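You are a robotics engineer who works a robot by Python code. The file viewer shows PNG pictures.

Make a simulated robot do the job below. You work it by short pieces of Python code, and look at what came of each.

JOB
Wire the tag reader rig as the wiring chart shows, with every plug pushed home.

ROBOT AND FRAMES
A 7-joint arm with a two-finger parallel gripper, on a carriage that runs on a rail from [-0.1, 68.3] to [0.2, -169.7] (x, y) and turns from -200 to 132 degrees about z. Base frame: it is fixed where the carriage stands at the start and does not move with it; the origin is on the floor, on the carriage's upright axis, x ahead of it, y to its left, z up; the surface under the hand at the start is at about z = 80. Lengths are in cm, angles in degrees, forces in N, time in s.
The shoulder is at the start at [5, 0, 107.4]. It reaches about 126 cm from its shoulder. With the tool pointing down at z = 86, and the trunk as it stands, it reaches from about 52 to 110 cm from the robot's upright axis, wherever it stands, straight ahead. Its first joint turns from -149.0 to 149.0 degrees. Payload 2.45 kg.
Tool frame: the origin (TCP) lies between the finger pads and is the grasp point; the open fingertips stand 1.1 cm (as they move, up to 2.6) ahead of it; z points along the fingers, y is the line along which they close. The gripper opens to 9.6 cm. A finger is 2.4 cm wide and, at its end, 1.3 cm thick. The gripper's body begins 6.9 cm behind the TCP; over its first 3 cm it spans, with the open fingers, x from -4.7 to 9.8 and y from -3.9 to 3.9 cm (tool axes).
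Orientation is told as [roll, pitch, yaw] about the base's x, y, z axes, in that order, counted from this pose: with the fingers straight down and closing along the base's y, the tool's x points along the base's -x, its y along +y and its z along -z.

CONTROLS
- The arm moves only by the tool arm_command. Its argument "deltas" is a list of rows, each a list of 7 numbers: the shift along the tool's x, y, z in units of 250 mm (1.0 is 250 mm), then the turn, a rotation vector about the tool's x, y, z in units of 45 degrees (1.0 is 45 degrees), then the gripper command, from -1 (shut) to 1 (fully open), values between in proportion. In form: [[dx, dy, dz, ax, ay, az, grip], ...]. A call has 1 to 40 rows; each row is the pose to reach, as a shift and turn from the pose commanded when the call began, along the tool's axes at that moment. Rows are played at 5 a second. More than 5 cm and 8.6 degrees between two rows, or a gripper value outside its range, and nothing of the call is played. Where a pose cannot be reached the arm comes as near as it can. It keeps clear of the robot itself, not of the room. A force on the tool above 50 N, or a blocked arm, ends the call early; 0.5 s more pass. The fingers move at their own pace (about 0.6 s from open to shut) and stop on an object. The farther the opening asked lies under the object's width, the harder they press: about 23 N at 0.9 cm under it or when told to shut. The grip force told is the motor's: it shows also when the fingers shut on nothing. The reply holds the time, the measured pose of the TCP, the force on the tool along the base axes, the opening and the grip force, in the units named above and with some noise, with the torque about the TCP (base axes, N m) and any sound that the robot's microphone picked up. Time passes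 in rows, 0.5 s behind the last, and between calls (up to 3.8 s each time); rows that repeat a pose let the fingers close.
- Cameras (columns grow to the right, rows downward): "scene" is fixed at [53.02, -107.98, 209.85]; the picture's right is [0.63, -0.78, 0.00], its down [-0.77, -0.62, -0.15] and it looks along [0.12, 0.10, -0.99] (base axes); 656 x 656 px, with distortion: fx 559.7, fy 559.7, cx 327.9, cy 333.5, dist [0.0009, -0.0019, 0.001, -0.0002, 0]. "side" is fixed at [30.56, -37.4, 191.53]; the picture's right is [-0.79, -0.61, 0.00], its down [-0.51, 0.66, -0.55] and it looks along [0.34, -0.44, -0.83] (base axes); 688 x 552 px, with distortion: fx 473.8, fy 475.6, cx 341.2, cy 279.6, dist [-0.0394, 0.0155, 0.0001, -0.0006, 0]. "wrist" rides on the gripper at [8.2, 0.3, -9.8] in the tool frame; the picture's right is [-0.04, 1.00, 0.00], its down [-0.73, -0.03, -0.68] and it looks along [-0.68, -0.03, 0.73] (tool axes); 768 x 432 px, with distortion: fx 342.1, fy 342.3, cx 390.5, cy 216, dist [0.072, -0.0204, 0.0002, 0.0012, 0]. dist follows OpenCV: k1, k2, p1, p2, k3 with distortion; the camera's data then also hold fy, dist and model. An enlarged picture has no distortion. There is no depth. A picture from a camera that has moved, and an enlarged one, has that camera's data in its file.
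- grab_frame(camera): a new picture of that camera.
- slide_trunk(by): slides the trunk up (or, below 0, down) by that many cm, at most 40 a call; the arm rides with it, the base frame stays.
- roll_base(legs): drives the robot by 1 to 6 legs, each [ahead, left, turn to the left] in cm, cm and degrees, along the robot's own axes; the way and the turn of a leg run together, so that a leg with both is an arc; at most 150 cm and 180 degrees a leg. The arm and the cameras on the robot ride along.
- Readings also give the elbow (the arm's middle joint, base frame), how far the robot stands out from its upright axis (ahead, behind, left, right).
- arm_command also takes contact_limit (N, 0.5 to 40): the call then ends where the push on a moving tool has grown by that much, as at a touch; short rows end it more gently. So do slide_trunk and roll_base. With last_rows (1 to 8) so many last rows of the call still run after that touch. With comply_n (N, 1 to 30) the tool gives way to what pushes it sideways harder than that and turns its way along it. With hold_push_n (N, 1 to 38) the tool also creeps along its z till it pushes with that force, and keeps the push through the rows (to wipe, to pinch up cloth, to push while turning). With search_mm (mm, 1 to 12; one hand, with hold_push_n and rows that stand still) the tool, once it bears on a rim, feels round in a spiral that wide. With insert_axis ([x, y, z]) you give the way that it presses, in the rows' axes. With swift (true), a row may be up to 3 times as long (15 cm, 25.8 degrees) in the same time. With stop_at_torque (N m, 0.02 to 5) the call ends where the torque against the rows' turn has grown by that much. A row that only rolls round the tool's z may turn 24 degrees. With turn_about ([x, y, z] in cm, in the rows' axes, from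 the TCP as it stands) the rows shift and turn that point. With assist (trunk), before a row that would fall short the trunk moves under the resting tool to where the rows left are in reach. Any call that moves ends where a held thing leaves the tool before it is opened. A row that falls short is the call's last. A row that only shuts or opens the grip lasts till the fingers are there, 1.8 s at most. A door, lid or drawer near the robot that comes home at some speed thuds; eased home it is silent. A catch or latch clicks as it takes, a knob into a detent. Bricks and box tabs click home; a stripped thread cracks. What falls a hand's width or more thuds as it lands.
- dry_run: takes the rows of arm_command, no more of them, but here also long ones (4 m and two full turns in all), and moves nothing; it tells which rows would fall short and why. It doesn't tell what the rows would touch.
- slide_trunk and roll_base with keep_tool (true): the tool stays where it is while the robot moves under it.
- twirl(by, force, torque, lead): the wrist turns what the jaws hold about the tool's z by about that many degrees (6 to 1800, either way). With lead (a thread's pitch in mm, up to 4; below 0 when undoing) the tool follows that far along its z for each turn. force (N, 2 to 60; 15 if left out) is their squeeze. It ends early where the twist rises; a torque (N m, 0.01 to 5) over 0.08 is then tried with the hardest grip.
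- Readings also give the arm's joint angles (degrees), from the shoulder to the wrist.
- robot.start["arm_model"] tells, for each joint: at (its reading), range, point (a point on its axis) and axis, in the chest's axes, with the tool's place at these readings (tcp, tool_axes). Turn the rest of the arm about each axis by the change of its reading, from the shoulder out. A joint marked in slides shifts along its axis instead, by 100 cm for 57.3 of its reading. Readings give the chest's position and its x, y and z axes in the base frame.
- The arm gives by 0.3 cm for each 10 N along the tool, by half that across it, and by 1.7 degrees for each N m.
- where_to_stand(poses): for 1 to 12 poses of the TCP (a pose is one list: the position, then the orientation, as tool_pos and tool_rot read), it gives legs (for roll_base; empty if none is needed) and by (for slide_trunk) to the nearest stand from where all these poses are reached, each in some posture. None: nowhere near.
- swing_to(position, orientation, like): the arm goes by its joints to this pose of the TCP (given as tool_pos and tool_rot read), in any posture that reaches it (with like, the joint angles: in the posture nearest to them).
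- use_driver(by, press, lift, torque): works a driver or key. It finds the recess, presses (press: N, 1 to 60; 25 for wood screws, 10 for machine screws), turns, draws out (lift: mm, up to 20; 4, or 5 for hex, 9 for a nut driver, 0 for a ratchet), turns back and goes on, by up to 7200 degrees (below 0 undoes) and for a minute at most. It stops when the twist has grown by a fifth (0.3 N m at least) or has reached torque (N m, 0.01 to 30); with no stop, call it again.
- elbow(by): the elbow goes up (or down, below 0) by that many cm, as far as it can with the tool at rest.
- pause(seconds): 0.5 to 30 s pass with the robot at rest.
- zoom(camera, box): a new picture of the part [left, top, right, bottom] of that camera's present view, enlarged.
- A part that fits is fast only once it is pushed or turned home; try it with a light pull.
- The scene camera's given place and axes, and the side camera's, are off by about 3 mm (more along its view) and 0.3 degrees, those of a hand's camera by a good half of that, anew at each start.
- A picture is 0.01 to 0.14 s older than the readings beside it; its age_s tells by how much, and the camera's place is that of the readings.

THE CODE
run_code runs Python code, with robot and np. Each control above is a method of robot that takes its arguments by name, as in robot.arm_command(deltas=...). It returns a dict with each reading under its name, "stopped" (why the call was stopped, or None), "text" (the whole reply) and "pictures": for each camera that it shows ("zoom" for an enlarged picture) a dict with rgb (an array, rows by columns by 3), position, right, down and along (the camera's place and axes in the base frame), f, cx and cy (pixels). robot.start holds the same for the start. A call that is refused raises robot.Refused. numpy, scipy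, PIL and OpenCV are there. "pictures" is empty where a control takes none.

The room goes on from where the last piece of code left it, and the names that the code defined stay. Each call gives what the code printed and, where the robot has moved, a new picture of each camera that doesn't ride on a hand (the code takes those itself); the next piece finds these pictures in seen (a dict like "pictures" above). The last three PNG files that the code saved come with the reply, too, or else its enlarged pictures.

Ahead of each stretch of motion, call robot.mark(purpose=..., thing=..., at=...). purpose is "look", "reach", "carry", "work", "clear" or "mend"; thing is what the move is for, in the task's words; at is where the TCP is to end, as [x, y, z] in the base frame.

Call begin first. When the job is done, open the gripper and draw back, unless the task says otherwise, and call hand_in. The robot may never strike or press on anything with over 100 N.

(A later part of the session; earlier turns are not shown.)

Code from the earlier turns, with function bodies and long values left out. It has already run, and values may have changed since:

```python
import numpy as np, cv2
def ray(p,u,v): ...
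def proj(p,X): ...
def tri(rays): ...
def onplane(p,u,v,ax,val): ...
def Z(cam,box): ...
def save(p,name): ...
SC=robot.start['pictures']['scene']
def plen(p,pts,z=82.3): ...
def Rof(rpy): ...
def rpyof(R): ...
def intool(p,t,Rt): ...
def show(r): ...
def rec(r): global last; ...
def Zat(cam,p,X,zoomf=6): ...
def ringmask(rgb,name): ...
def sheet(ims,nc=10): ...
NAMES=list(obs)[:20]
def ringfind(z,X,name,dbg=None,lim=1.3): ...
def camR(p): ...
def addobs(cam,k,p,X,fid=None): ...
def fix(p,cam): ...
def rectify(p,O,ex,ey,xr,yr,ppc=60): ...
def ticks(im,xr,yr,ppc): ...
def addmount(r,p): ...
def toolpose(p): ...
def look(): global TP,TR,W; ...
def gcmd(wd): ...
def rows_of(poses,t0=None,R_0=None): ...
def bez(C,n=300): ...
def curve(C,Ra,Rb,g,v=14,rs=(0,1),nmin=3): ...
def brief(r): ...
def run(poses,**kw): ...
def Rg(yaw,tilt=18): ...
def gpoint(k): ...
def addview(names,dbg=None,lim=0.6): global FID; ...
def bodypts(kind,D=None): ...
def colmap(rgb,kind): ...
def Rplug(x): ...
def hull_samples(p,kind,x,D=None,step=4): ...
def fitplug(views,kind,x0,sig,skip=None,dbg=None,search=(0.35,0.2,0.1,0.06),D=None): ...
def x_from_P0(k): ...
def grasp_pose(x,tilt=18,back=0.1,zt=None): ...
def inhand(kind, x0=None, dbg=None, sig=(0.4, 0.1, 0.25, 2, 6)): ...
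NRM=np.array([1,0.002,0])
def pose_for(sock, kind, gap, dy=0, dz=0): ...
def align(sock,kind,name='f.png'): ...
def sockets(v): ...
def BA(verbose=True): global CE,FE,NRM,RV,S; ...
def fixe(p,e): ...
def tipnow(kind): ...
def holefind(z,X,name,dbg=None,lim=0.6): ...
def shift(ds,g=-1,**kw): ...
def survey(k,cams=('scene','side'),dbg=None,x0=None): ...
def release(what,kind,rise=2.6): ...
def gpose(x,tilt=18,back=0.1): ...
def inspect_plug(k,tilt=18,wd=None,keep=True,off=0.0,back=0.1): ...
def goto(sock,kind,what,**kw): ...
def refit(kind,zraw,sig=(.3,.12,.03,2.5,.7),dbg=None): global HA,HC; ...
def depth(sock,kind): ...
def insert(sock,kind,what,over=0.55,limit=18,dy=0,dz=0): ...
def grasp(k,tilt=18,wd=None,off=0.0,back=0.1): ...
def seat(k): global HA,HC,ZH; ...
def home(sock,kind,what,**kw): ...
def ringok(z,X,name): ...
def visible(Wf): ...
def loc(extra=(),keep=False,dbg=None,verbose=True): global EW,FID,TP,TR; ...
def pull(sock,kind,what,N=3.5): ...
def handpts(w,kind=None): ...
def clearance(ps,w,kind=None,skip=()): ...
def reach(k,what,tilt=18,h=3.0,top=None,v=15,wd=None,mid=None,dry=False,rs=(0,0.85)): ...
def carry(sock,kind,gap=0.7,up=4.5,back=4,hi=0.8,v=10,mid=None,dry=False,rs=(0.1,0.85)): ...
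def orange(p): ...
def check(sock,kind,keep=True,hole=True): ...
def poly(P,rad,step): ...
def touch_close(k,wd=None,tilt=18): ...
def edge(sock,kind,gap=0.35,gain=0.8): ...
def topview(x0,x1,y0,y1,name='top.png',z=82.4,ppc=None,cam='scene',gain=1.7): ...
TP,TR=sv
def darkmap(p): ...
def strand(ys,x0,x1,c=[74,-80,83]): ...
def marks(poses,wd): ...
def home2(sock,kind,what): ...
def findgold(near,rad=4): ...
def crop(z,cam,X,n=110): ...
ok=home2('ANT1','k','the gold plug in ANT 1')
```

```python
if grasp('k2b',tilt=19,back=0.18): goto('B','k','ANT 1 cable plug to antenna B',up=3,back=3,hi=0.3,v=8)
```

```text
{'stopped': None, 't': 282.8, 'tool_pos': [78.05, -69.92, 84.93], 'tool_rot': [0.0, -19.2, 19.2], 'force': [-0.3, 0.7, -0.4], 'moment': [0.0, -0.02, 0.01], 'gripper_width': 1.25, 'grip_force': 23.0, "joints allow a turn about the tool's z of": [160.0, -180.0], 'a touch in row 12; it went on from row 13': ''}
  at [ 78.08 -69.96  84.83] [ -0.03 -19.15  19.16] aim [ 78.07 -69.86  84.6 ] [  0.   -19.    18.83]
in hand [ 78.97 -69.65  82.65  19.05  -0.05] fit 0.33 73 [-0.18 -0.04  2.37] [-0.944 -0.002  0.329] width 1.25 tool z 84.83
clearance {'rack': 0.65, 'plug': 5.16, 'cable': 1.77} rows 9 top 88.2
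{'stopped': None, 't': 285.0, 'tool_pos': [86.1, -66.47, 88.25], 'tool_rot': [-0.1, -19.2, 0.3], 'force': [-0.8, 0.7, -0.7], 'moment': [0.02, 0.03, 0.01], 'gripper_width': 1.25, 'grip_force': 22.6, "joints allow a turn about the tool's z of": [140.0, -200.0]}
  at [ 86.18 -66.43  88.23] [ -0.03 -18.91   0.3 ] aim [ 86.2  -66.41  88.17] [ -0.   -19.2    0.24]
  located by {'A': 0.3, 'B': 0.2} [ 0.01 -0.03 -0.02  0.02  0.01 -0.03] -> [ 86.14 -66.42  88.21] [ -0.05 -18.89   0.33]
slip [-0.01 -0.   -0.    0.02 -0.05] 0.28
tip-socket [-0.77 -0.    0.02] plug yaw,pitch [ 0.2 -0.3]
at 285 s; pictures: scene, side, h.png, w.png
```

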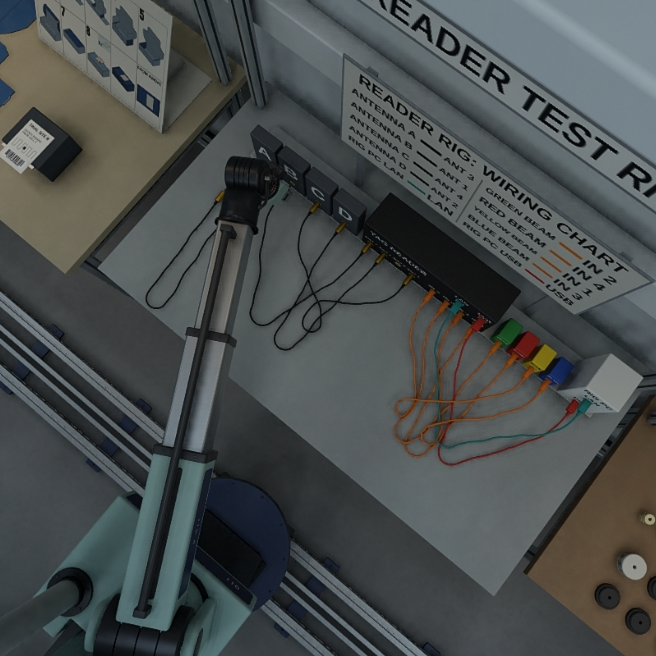

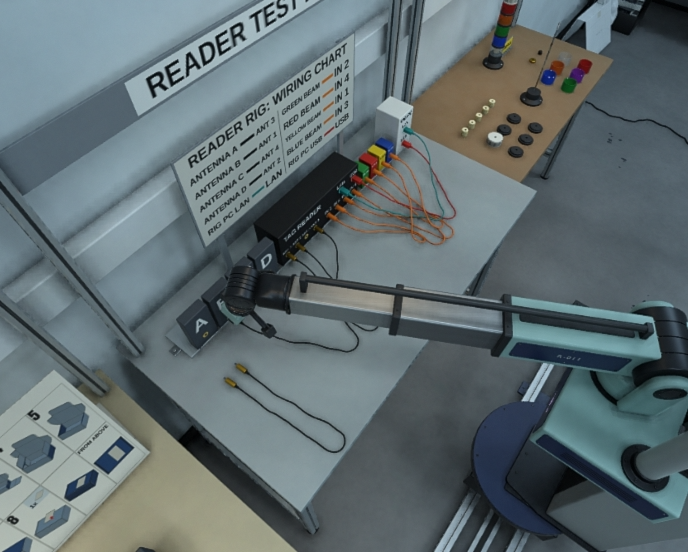

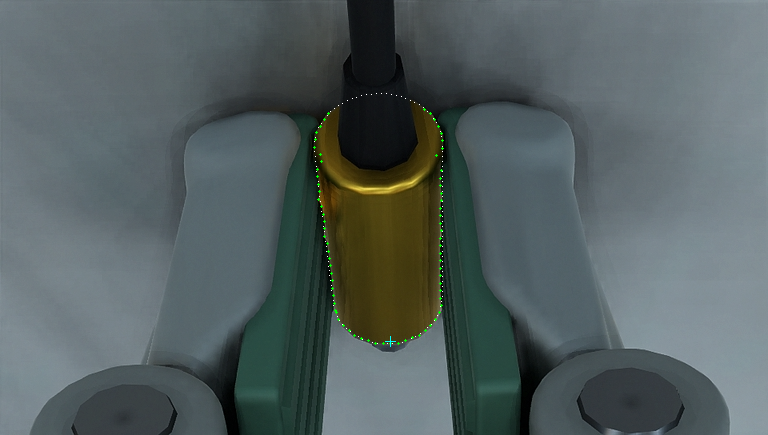

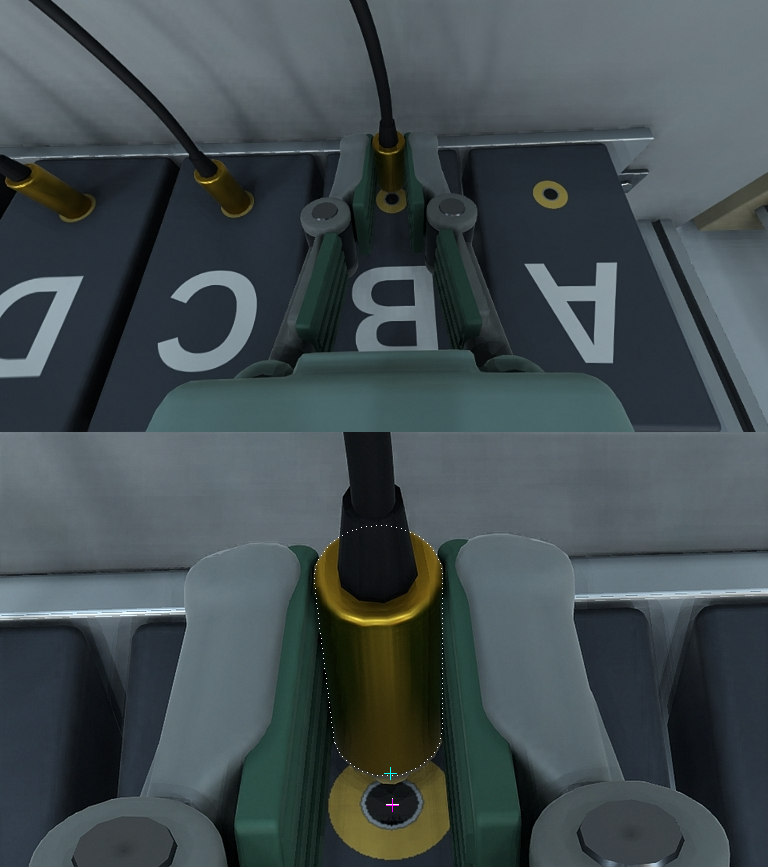

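```python
ok=home2('B','k','the gold plug in antenna B')
survey('k1b',cams=('side',))
if ok:
    release('gold plug in antenna B','k')
    reach('k1b','last black cable plug for ANT 3',v=12);inspect_plug('k1b')
```

```text
{'stopped': None, 't': 287.6, 'tool_pos': [87.83, -66.35, 88.24], 'tool_rot': [-0.2, -19.1, 0.2], 'force': [-11.7, -0.1, 0.8], 'moment': [-0.01, 0.22, -0.01], 'gripper_width': 1.25, 'grip_force': 22.6, "joints allow a turn about the tool's z of": [140.0, -200.0], 'heard': 'snap'}
  at [ 87.8  -66.37  88.19] [ -0.18 -18.98   0.05] aim [ 88.35 -66.41  88.18] [  0.   -19.2    0.24]
  tip-socket [ 0.91 -0.    0.02] home at 0.9
{'stopped': None, 't': 288.5, 'tool_pos': [87.8, -66.36, 88.21], 'tool_rot': [-0.1, -19.7, 0.1], 'force': [1.8, 0.8, -0.2], 'mean force': [0.95, 0.55, 0.17], 'moment': [0.03, 0.01, 0.01], 'gripper_width': 1.25, 'grip_force': 23.1, "joints allow a turn about the tool's z of": [140.0, -200.0]}
  at [ 87.93 -66.48  88.21] [  0.02 -19.65   0.01] aim [ 87.09 -66.39  88.2 ] [ -0.19 -18.99   0.04]
  tip-socket [ 0.96  0.02 -0.01] home at 0.9
HOLDS
survey k1b [ 78.18 -58.28  82.66   1.67  -0.07] moved [ 0.06  0.02 -0.14] 0.2 89
{'stopped': None, 't': 290.6, 'tool_pos': [86.86, -66.45, 90.76], 'tool_rot': [-0.1, -19.7, 0.1], 'force': [-1.2, -0.4, -0.6], 'moment': [0.02, 0.01, 0.06], 'gripper_width': 2.61, 'grip_force': 0.2, "joints allow a turn about the tool's z of": [140.0, -200.0]}
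  at [ 86.96 -66.53  90.76] [  0.06 -19.62   0.09] aim [ 87.06 -66.39  90.74] [  0.03 -19.6    0.07]
clearance {'rack': 1.53, 'plug': 2.04, 'cable': 1.96} in the descent 
{'stopped': None, 't': 292.8, 'tool_pos': [76.47, -58.29, 87.8], 'tool_rot': [-0.1, -18.3, 1.8], 'force': [0.0, -0.2, 0.2], 'moment': [-0.02, 0.02, 0.01], 'gripper_width': 2.61, 'grip_force': 0.1, "joints allow a turn about the tool's z of": [130.0, -200.0]}
  at [ 76.5  -58.31  87.82] [ -0.01 -18.07   1.68] aim [ 76.41 -58.33  87.8 ] [  0.   -18.     1.67]
  located by {'A': 0.1} [ 0.01 -0.05  0.01  0.05  0.01 -0.  ] -> [ 76.48 -58.3   87.76] [ -0.   -18.02   1.69]
plug k1b [ 78.24 -58.3   82.66   1.77  -0.09] vs [ 0.05 -0.02  0.    0.1  -0.02] 0.08 81
at 293 s; pictures: scene, side, f.png, w.png
```

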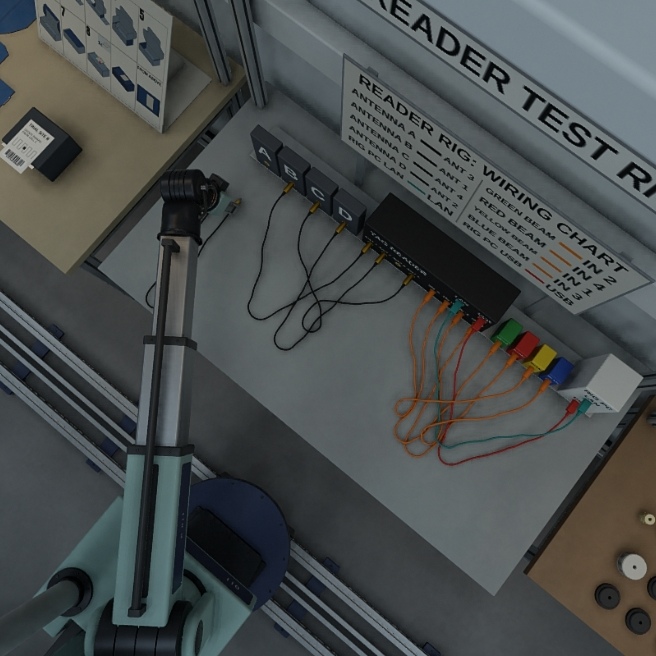

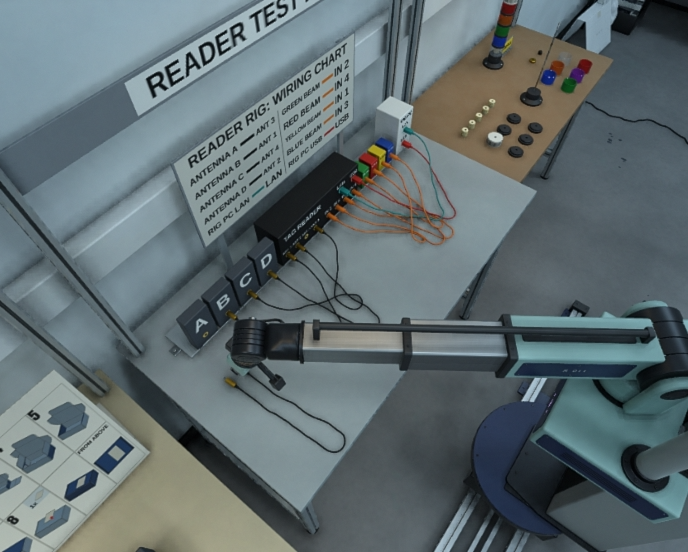

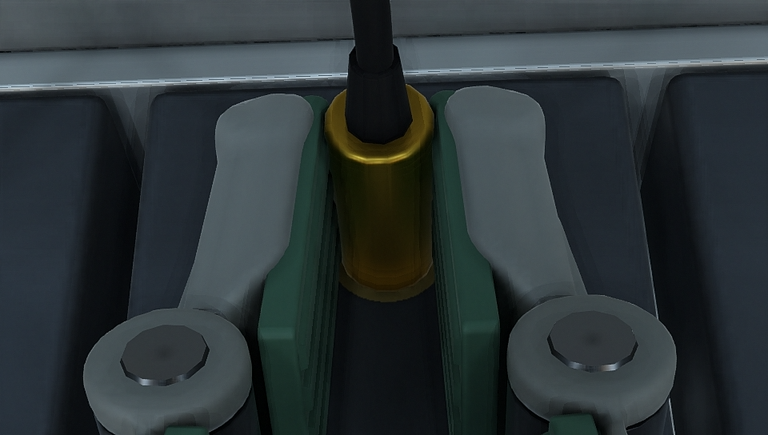

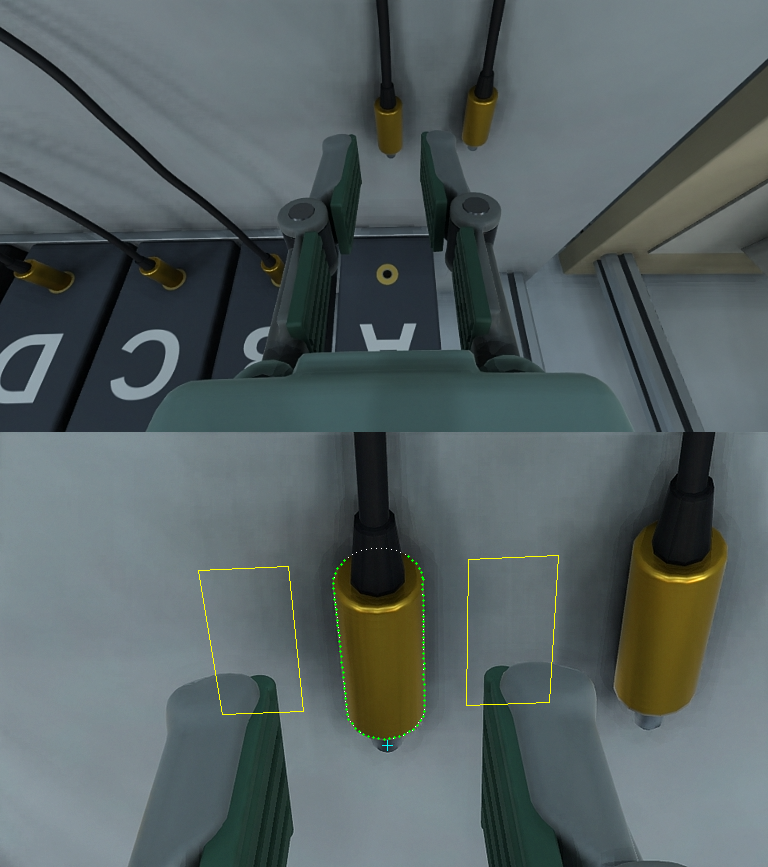

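```python
if grasp('k1b',back=0.18):
    t1,R1=pose_for('ANT3','k',0.7)
    C=[TP,TP+[0,0,9],[79,-75,94],[80,-94,94],t1+[-2.5,0,3.5],t1+[-1,0,0.3],t1]
    ps=curve(C,TR,R1,-1,v=11);c=clearance(ps,1.3,'k');print(c,len(ps),np.array([p[0] for p in ps[-8:]]).round(1).tolist());assert c['plug']>0.8 and c['cable']>0.5
    robot.mark(purpose='carry',thing='black cable plug to ANT 3',at=pose_for('ANT3','k',-0.9)[0].round(1).tolist())
    r=run(ps);check('ANT3','k')
```

```text
{'stopped': None, 't': 296.3, 'tool_pos': [77.13, -58.35, 84.82], 'tool_rot': [-0.4, -17.8, 1.8], 'force': [-0.5, -0.5, 0.4], 'moment': [-0.04, 0.0, 0.03], 'gripper_width': 1.28, 'grip_force': 22.7, "joints allow a turn about the tool's z of": [130.0, -200.0], 'a touch in row 13; it went on from row 14': ''}
  at [ 77.26 -58.3   84.76] [ -0.25 -17.88   1.77] aim [ 77.31 -58.33  84.59] [ -0.   -18.     1.77]
in hand [ 78.19 -58.25  82.65   2.09  -0.14] fit 0.46 72 [-0.21 -0.04  2.33] [-0.951  0.006  0.31 ] width 1.28 tool z 84.8
{'rack': 0.63, 'plug': 1.37, 'cable': 1.45} 23 [[81.5, -89.4, 92.4], [82.1, -91.6, 92.0], [82.8, -93.5, 91.5], [83.5, -95.2, 90.8], [84.2, -96.5, 90.1], [85.0, -97.2, 89.3], [85.7, -97.6, 88.5], [86.2, -97.6, 88.1]]
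{'stopped': None, 't': 301.3, 'tool_pos': [86.05, -97.59, 88.07], 'tool_rot': [0.0, -18.4, -0.1], 'force': [0.5, -0.4, 0.5], 'moment': [-0.01, -0.01, 0.0], 'gripper_width': 1.28, 'grip_force': 22.6, "joints allow a turn about the tool's z of": [160.0, -180.0]}
  at [ 85.95 -97.59  87.98] [  0.04 -18.35  -0.17] aim [ 86.25 -97.6   88.14] [  0.   -18.05  -0.24]
  located by {'ANT3': 0.1} [-0.02  0.05  0.   -0.03 -0.01 -0.  ] -> [ 85.98 -97.61  88.03] [  0.03 -18.38  -0.17]
slip [ 0.01  0.   -0.   -0.1   0.06] 0.63
tip-socket [-0.96 -0.   -0.09] plug yaw,pitch [0.2 0.3]
at 302 s; pictures: scene, side, h.png, w.png
```

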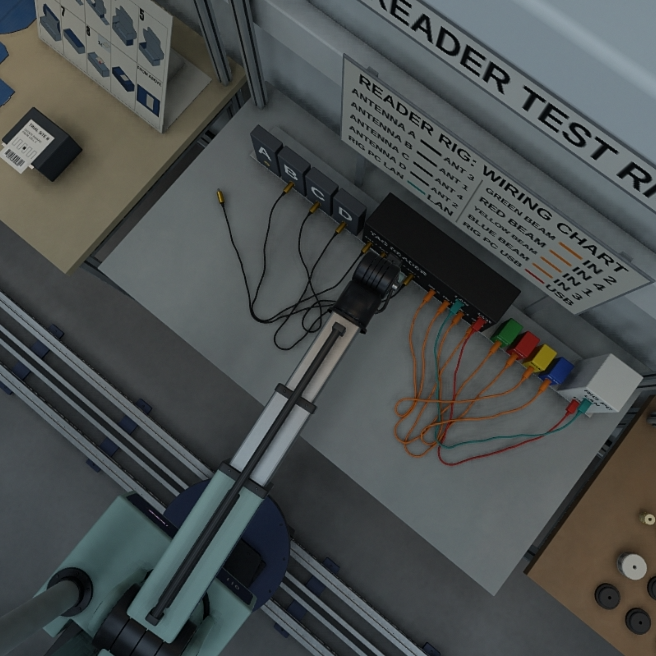

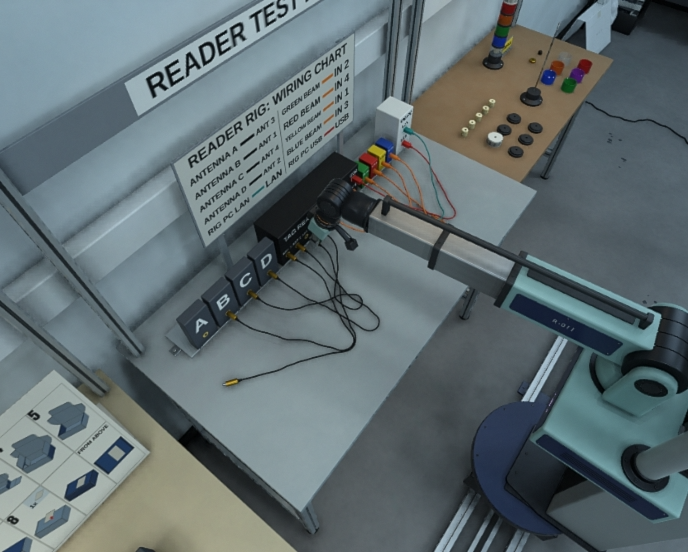

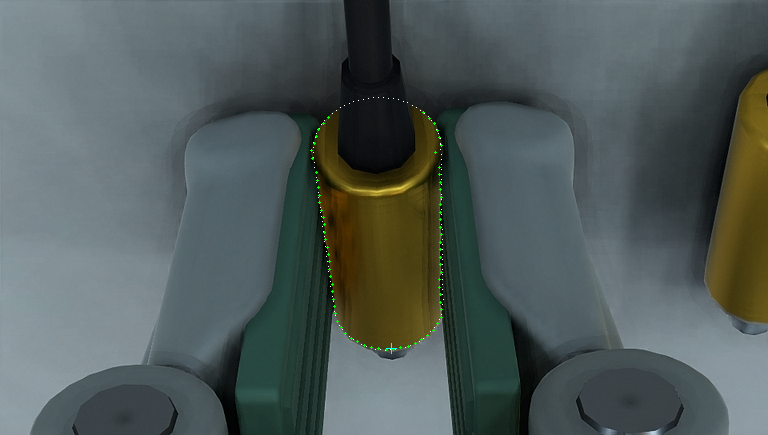

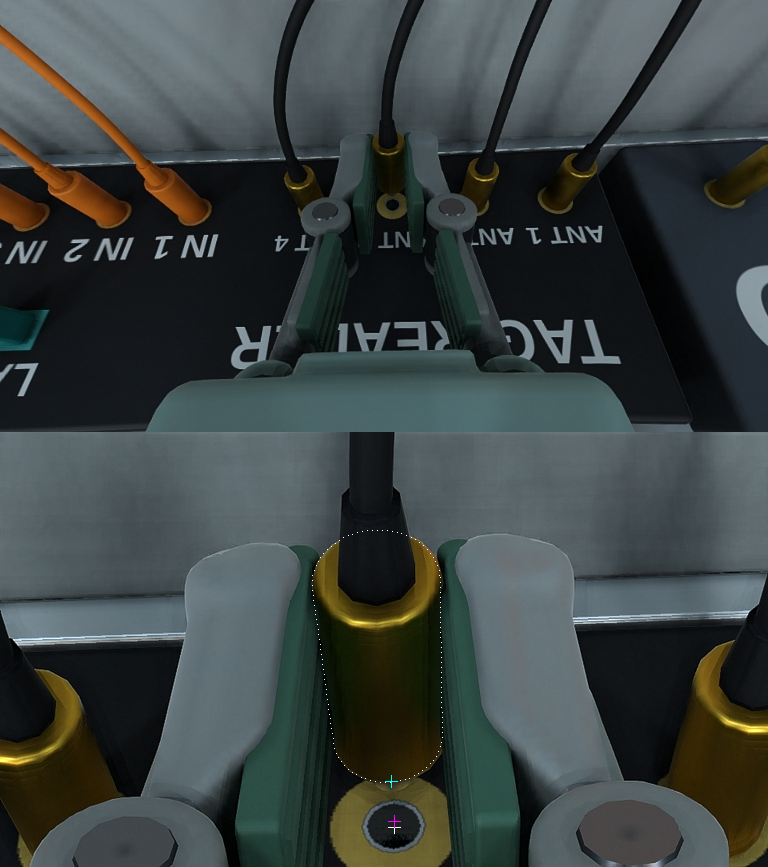

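```python
ok=home('ANT3','k','the gold plug in ANT 3',dz=-0.02,over=0.45)
survey('k1a',x0=findgold(onplane(fix(seen['scene'],'scene'),221,197,2,82.8)[:2]))
im=topview(52,92,-100,-46)
```

```text
{'stopped': None, 't': 304.9, 'tool_pos': [87.79, -97.66, 88.17], 'tool_rot': [0.1, -17.0, -0.1], 'force': [-12.0, 1.5, 0.2], 'moment': [0.03, 0.23, 0.04], 'gripper_width': 1.28, 'grip_force': 23.5, "joints allow a turn about the tool's z of": [160.0, -180.0], 'heard': 'snap'}
  at [ 87.93 -97.6   88.09] [  0.06 -17.01  -0.1 ] aim [ 88.3  -97.6   88.12] [ -0.   -18.05  -0.24]
  tip-socket [ 0.94  0.01 -0.11] home at 0.9
{'stopped': None, 't': 305.8, 'tool_pos': [87.75, -97.66, 88.12], 'tool_rot': [0.1, -18.0, -0.2], 'force': [3.6, 1.0, 1.5], 'mean force': [2.51, 1.46, 1.61], 'moment': [0.01, -0.11, 0.05], 'gripper_width': 1.28, 'grip_force': 22.7, "joints allow a turn about the tool's z of": [160.0, -180.0]}
  at [ 87.8  -97.52  88.12] [  0.13 -18.11  -0.2 ] aim [ 87.18 -97.6   88.09] [  0.06 -17.01  -0.1 ]
  tip-socket [ 0.86  0.09 -0.02] home at 0.9
CHECK
survey k1a [ 77.11 -54.94  82.66  58.28   0.14] moved [-0.54 -0.87 53.96] 0.23 182
at 306 s; pictures: scene, side, f.png, top.png
```

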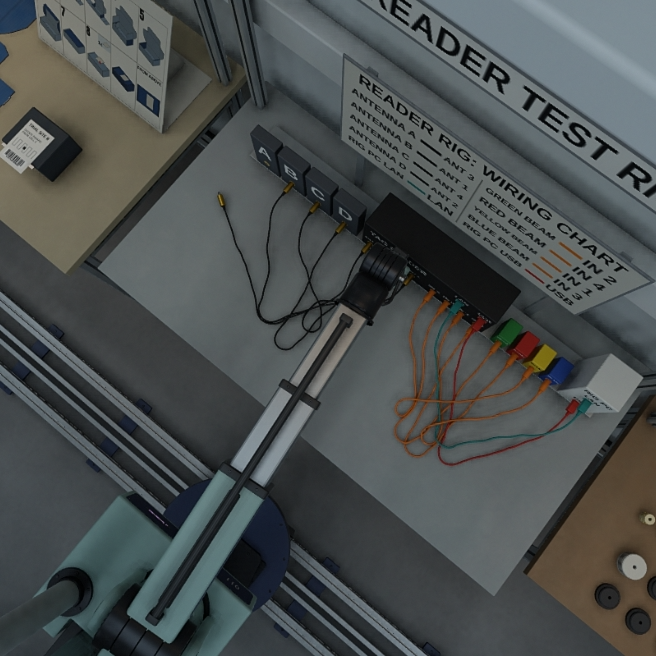

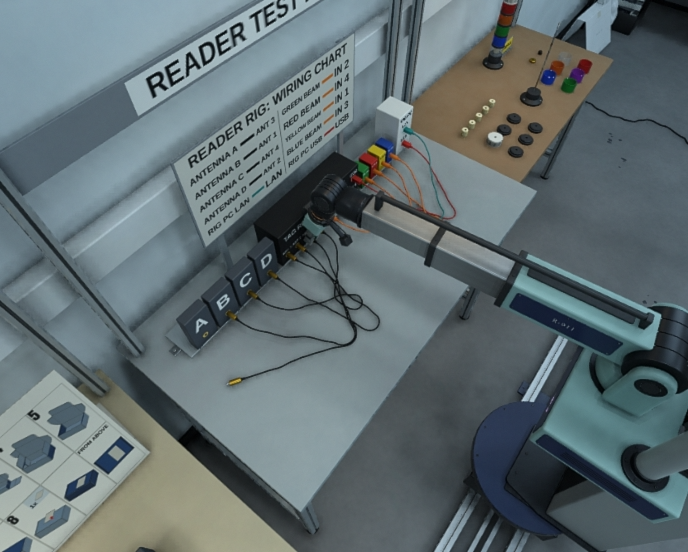

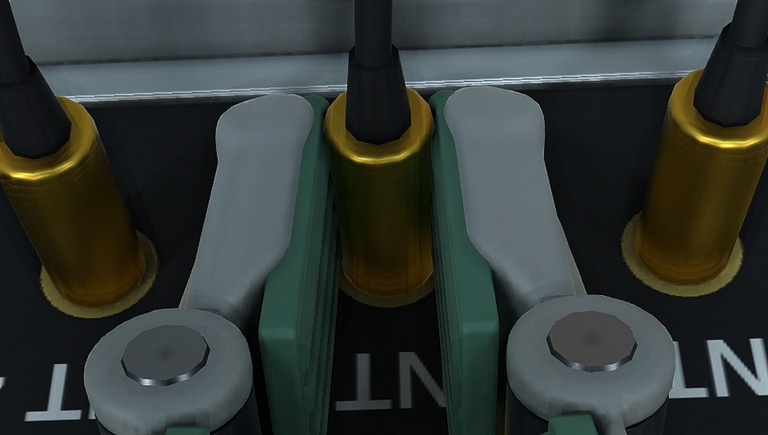

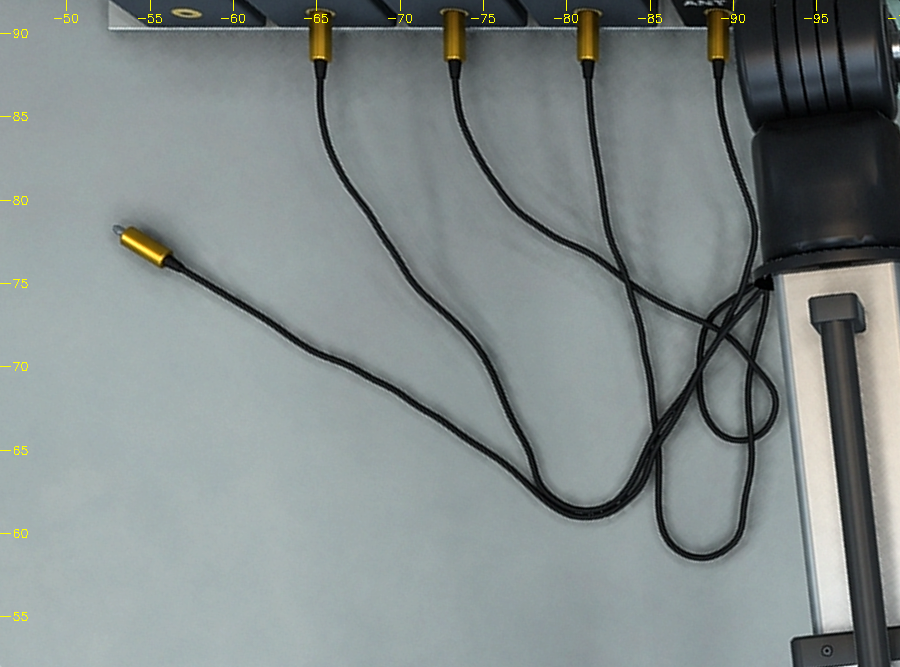

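```python
release('gold plug in ANT 3','k')
ps=reach('k1a','',tilt=19,top=93,v=17,dry=True);print(robot.dry_run(deltas=rows_of(ps))['text'])
reach('k1a','other plug of the ANT 3 cable',tilt=19,top=93,v=17,rs=(0.1,0.9));inspect_plug('k1a',tilt=19)
```

```text
{'stopped': None, 't': 307.9, 'tool_pos': [86.86, -97.69, 90.72], 'tool_rot': [0.1, -18.0, -0.2], 'force': [0.2, 0.2, 0.1], 'moment': [0.02, -0.03, 0.02], 'gripper_width': 2.56, 'grip_force': 0.1, "joints allow a turn about the tool's z of": [160.0, -180.0]}
  at [ 86.84 -97.6   90.72] [  0.11 -18.08  -0.12] aim [ 87.02 -97.52  90.72] [  0.13 -18.11  -0.2 ]
clearance {'rack': 1.43, 'plug': 1.88, 'cable': 1.82} in the descent 
every row is in reach
clearance {'rack': 1.45, 'plug': 1.88, 'cable': 1.82} in the descent 
{'stopped': None, 't': 311.8, 'tool_pos': [76.36, -56.49, 87.86], 'tool_rot': [0.1, -19.0, 57.6], 'force': [0.4, 0.0, 0.8], 'moment': [-0.05, 0.05, -0.02], 'gripper_width': 2.56, 'grip_force': 0.0, "joints allow a turn about the tool's z of": [190.0, -140.0]}
  at [ 76.33 -56.47  87.77] [  0.12 -18.94  57.68] aim [ 76.13 -56.53  87.79] [  0.   -19.    58.28]
  located by {'A': 0.1} [-0.02 -0.02 -0.01  0.01 -0.02  0.01] -> [ 76.34 -56.51  87.76] [  0.12 -18.93  57.65]
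plug k1a [ 77.07 -54.94  82.67  58.25   0.09] vs [-0.04  0.    0.   -0.03 -0.05] 0.1 81
at 312 s; pictures: scene, side, w.png
```

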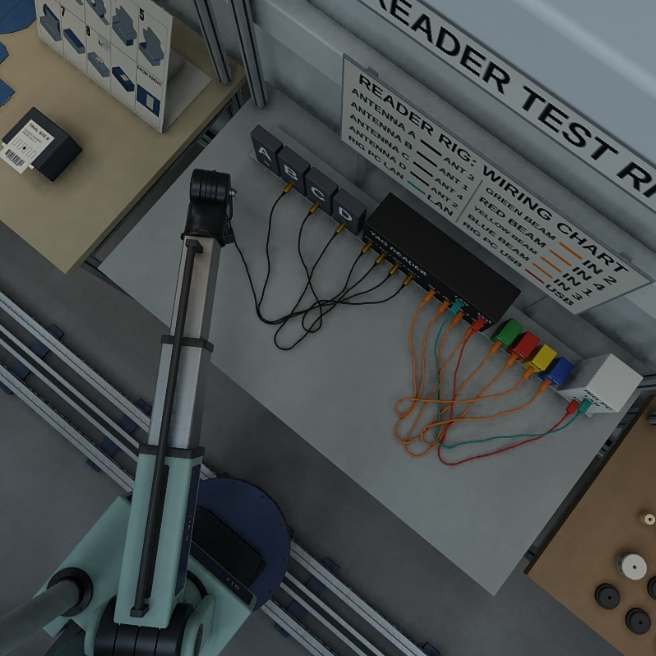

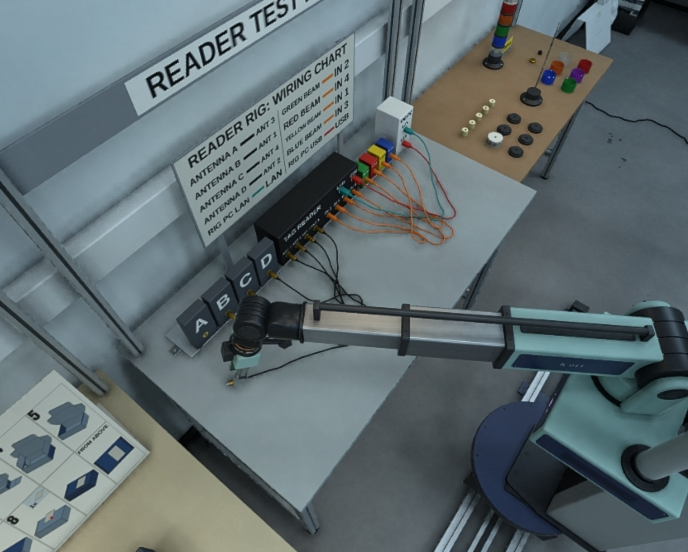

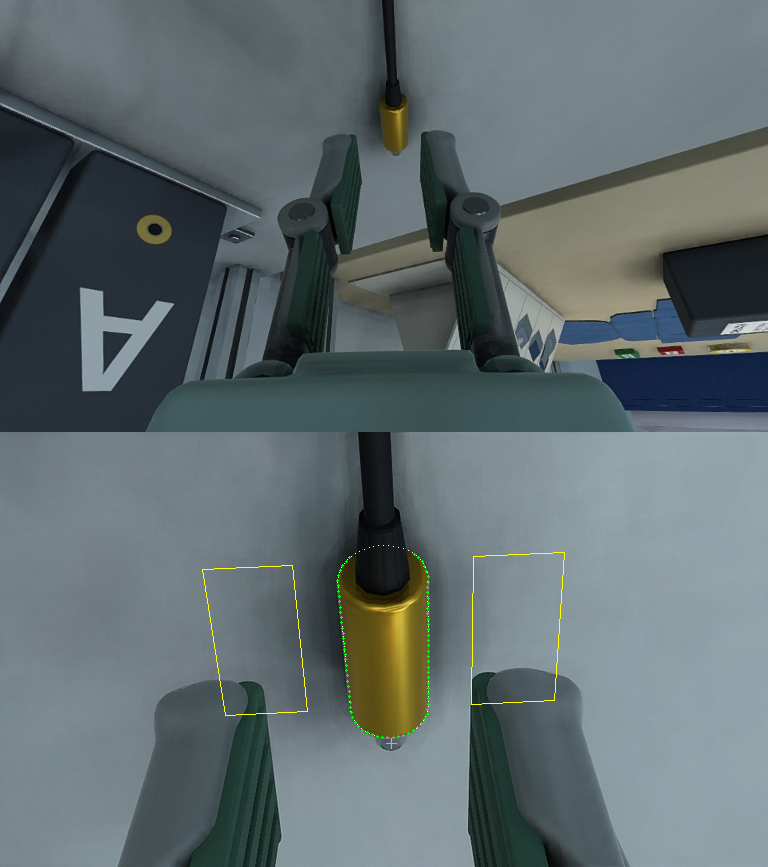

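```python
if grasp('k1a',tilt=19,back=0.18): goto('A','k','ANT 3 cable plug to antenna A',up=3.5,back=4,hi=0.3,v=7,rs=(0.05,0.9))
```

```text
{'stopped': None, 't': 315.8, 'tool_pos': [76.54, -55.76, 84.82], 'tool_rot': [0.1, -18.9, 58.6], 'force': [0.0, 0.7, -1.0], 'moment': [0.0, -0.01, 0.01], 'gripper_width': 1.33, 'grip_force': 22.8, "joints allow a turn about the tool's z of": [200.0, -140.0], 'a touch in row 12; it went on from row 13': ''}
  at [ 76.68 -55.77  84.89] [  0.15 -18.97  58.51] aim [ 76.56 -55.77  84.6 ] [  0.   -19.    58.25]
in hand [ 77.21 -54.99  82.66  57.94   0.09] fit 0.41 73 [-0.22 -0.03  2.38] [-0.946 -0.01   0.323] width 1.33 tool z 84.84
clearance {'rack': 0.65, 'plug': 5.23, 'cable': 5.56} rows 16 top 88.3
{'stopped': None, 't': 319.3, 'tool_pos': [86.2, -58.6, 88.41], 'tool_rot': [-0.1, -18.8, 0.9], 'force': [0.0, -0.1, 0.1], 'moment': [-0.01, -0.02, -0.02], 'gripper_width': 1.29, 'grip_force': 22.4, "joints allow a turn about the tool's z of": [140.0, -200.0]}
  at [ 86.13 -58.54  88.45] [ -0.11 -18.79   0.73] aim [ 86.17 -58.62  88.17] [ -0.   -18.85   0.7 ]
  located by {'A': 0.3} [-0.06 -0.14 -0.    0.07 -0.04 -0.  ] -> [ 86.05 -58.6   88.31] [ -0.13 -18.72   0.7 ]
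slip [-0.01 -0.   -0.    0.05 -0.02] 0.21
tip-socket [-0.82  0.01  0.13] plug yaw,pitch [ 0.1 -0.1]
at 319 s; pictures: scene, side, h.png, w.png
```

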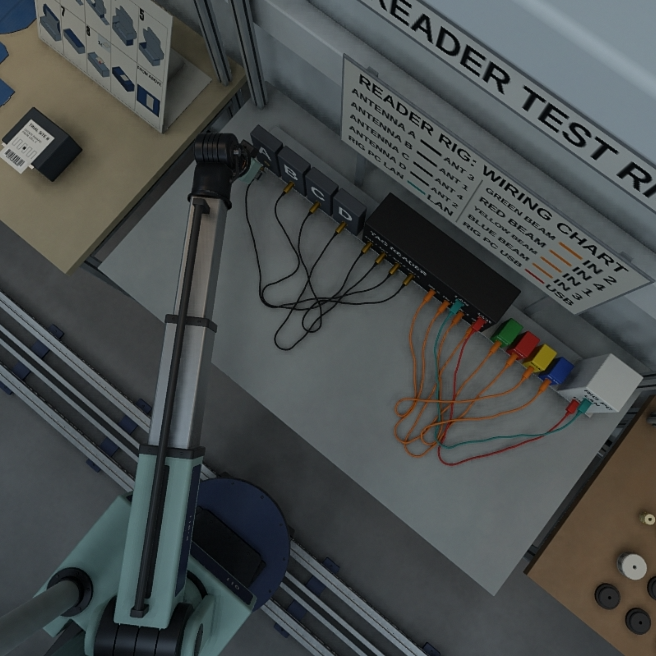

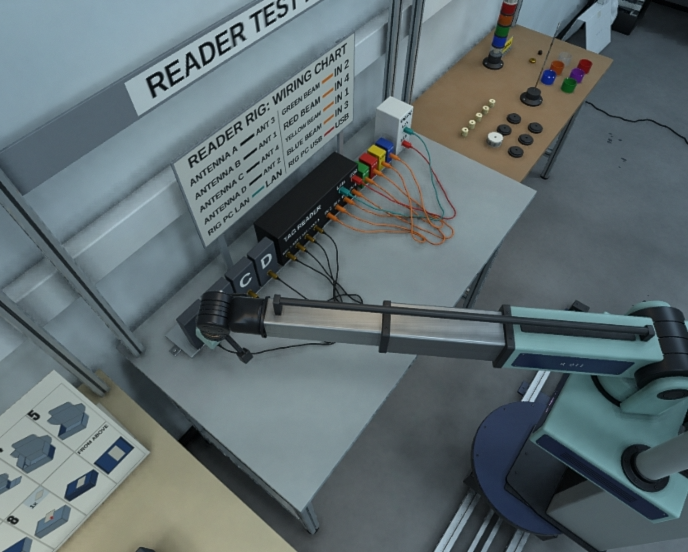

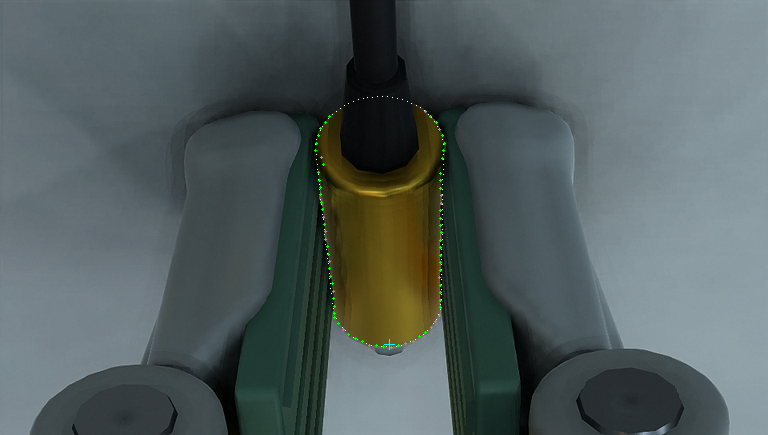

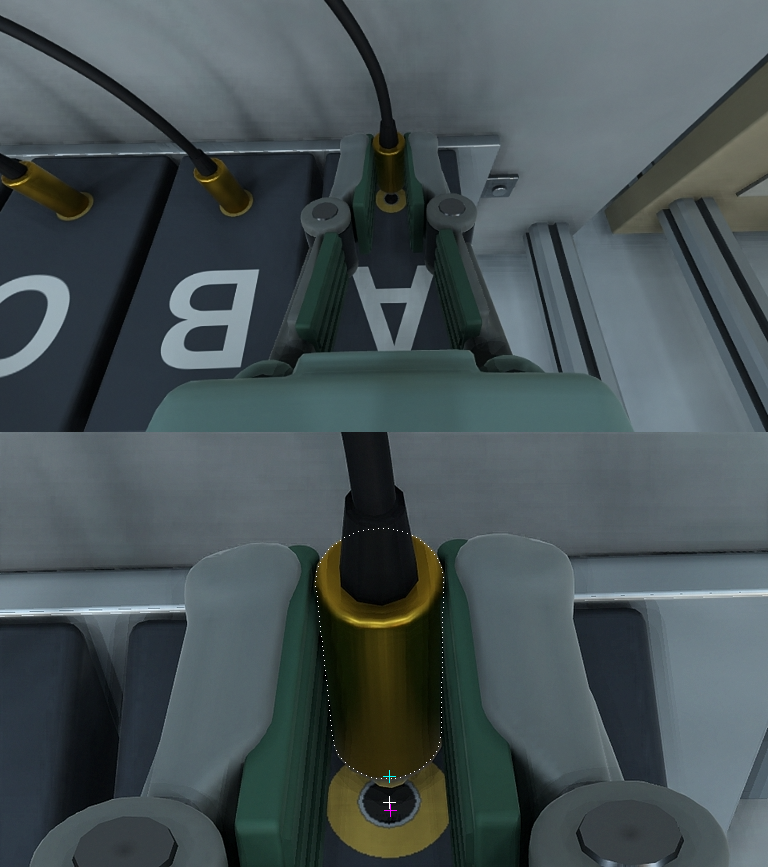

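```python
ok=home('A','k','the gold plug in antenna A',dz=0.02,over=0.5)
```

```text
{'stopped': None, 't': 321.8, 'tool_pos': [87.75, -58.58, 88.26], 'tool_rot': [0.1, -18.6, 0.6], 'force': [-12.2, -2.4, 1.0], 'moment': [-0.06, 0.21, -0.09], 'gripper_width': 1.29, 'grip_force': 22.8, "joints allow a turn about the tool's z of": [140.0, -200.0], 'heard': 'snap'}
  at [ 87.75 -58.69  88.25] [  0.11 -18.37   0.66] aim [ 88.27 -58.62  88.19] [  0.   -18.85   0.7 ]
  tip-socket [ 0.86 -0.06  0.05] home at 0.9
{'stopped': None, 't': 322.7, 'tool_pos': [87.72, -58.59, 88.22], 'tool_rot': [0.2, -19.3, 0.7], 'force': [3.4, 1.7, 2.0], 'mean force': [1.91, 0.5, 1.94], 'moment': [0.02, -0.11, 0.03], 'gripper_width': 1.29, 'grip_force': 22.8, "joints allow a turn about the tool's z of": [140.0, -200.0]}
  at [ 87.69 -58.71  88.14] [  0.19 -19.28   0.68] aim [ 87.   -58.69  88.25] [  0.11 -18.37   0.66]
  tip-socket [ 0.84 -0.08 -0.01] home at 0.9
HOLDS
at 323 s; pictures: scene, side, f.png
```

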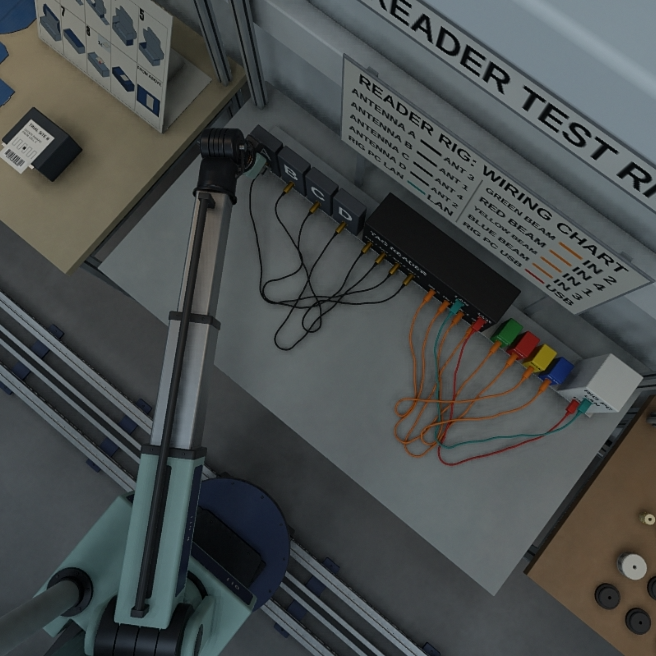

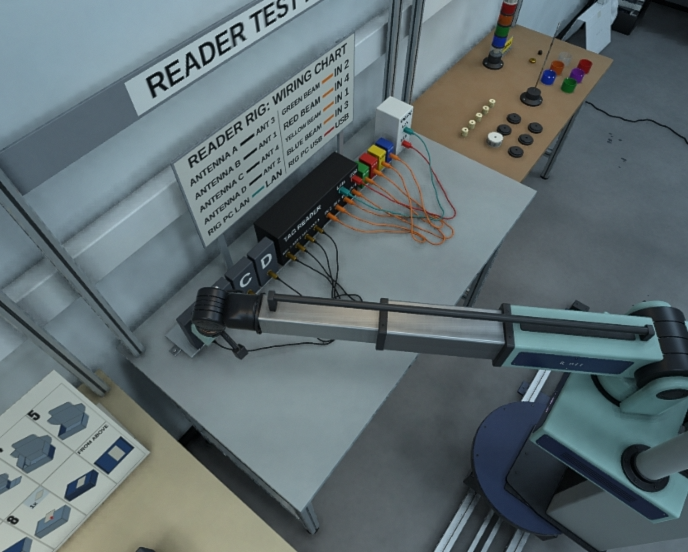

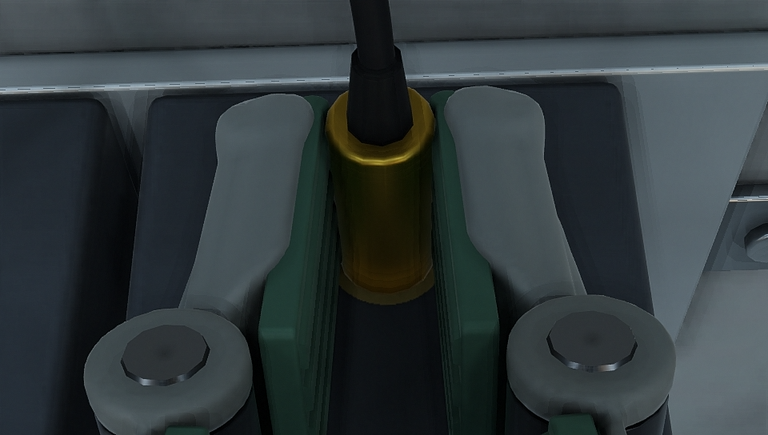

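```python
t1=np.array([66,-58.6,103.]);g26=gcmd(2.6)
ps=[(TP,TR,g26)]+curve([TP,TP+[-1.8,0,6],t1+[7,0,-2],t1],TR,Rg(0,10),lambda s:g26 if s<0.3 else 1.0,v=14,rs=(0.25,1));print(clearance(ps[3:],2.6,skip=('A',)))
robot.mark(purpose='clear',thing='gold plug in antenna A; hand clear of the rig',at=t1.tolist())
r=run(ps)
KIND={k:('l' if 'LAN' in k else 'u' if 'USB' in k else 'k' if k in('A','B','C','D') or k.startswith('ANT') else 'o') for k in NAMES}
ims=[]
for k in NAMES:
    c=S[k]-NRM*1.4;z=fix(Zat('scene',fix(SC,'scene'),c),'scene')
    x,e,n=fitplug([z],KIND[k],np.r_[c,0.1,0],[0.5,0.1,0.02,2,0.3],search=(0.25,0.15,0.08),skip=lambda q,uv,p:q[0]>0.9)
    print(k,'gap to the face %.2f'%(c[0]-x[0]),'side %.2f'%(x[1]-c[1]),'yaw %.1f'%x[3],round(e,2),n)
    im=rectify(z,S[k],np.array([0,-1.,0]),np.array([1.,0,0]),(-2,2),(-5,1.5),30);im=np.clip(im*1.8,0,255).astype(np.uint8).copy();cv2.putText(im,k,(2,190),0,0.45,(255,255,0));ims.append(im)
save(sheet(ims,10),'all.png')
save(Z('scene',[235,150,435,360]),'a.png');save(Z('scene',[385,270,615,480]),'b.png')
```

```text
{'rack': 1.71, 'plug': 4.83, 'cable': 5.02}
{'stopped': None, 't': 326.3, 'tool_pos': [66.02, -58.51, 103.16], 'tool_rot': [0.0, -9.8, -0.1], 'force': [0.2, -0.3, 0.2], 'moment': [-0.02, 0.02, 0.02], 'gripper_width': 9.55, 'grip_force': 0.2, "joints allow a turn about the tool's z of": [130.0, -210.0]}
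  at [ 65.85 -58.52 103.26] [-0.05 -9.68 -0.02] aim [ 66.  -58.6 103. ] [ -0. -10.  -0.]
A gap to the face -0.03 side -0.01 yaw 0.3 0.1 61
B gap to the face -0.04 side -0.02 yaw 0.2 0.07 60
C gap to the face -0.03 side -0.03 yaw 0.5 0.13 61
D gap to the face -0.03 side -0.01 yaw 0.1 0.06 60
ANT1 gap to the face -0.04 side -0.00 yaw 0.1 0.07 60
ANT2 gap to the face -0.03 side 0.01 yaw -0.1 0.06 61
ANT3 gap to the face -0.03 side -0.00 yaw 0.1 0.05 60
ANT4 gap to the face -0.03 side 0.01 yaw -0.1 0.06 61
IN1 gap to the face -0.02 side -0.00 yaw 0.1 0.25 60
IN2 gap to the face -0.01 side -0.01 yaw 0.1 0.32 62
IN3 gap to the face -0.01 side -0.01 yaw 0.3 0.21 61
IN4 gap to the face 0.03 side -0.01 yaw 0.5 0.29 40
LAN gap to the face -0.03 side -0.03 yaw 0.3 0.16 67
USB gap to the face -0.27 side -0.01 yaw 0.8 0.72 62
G gap to the face -0.02 side -0.00 yaw 0.1 0.33 61
R gap to the face -0.02 side 0.01 yaw -0.1 0.27 61
Y gap to the face -0.02 side 0.01 yaw 0.2 0.23 61
Bl gap to the face -0.02 side 0.01 yaw 0.1 0.36 62
PLAN gap to the face -0.02 side 0.00 yaw -0.0 0.08 69
PUSB gap to the face -0.03 side 0.02 yaw 0.6 0.24 68
at 326 s; pictures: scene, side, all.png, a.png, b.png
```

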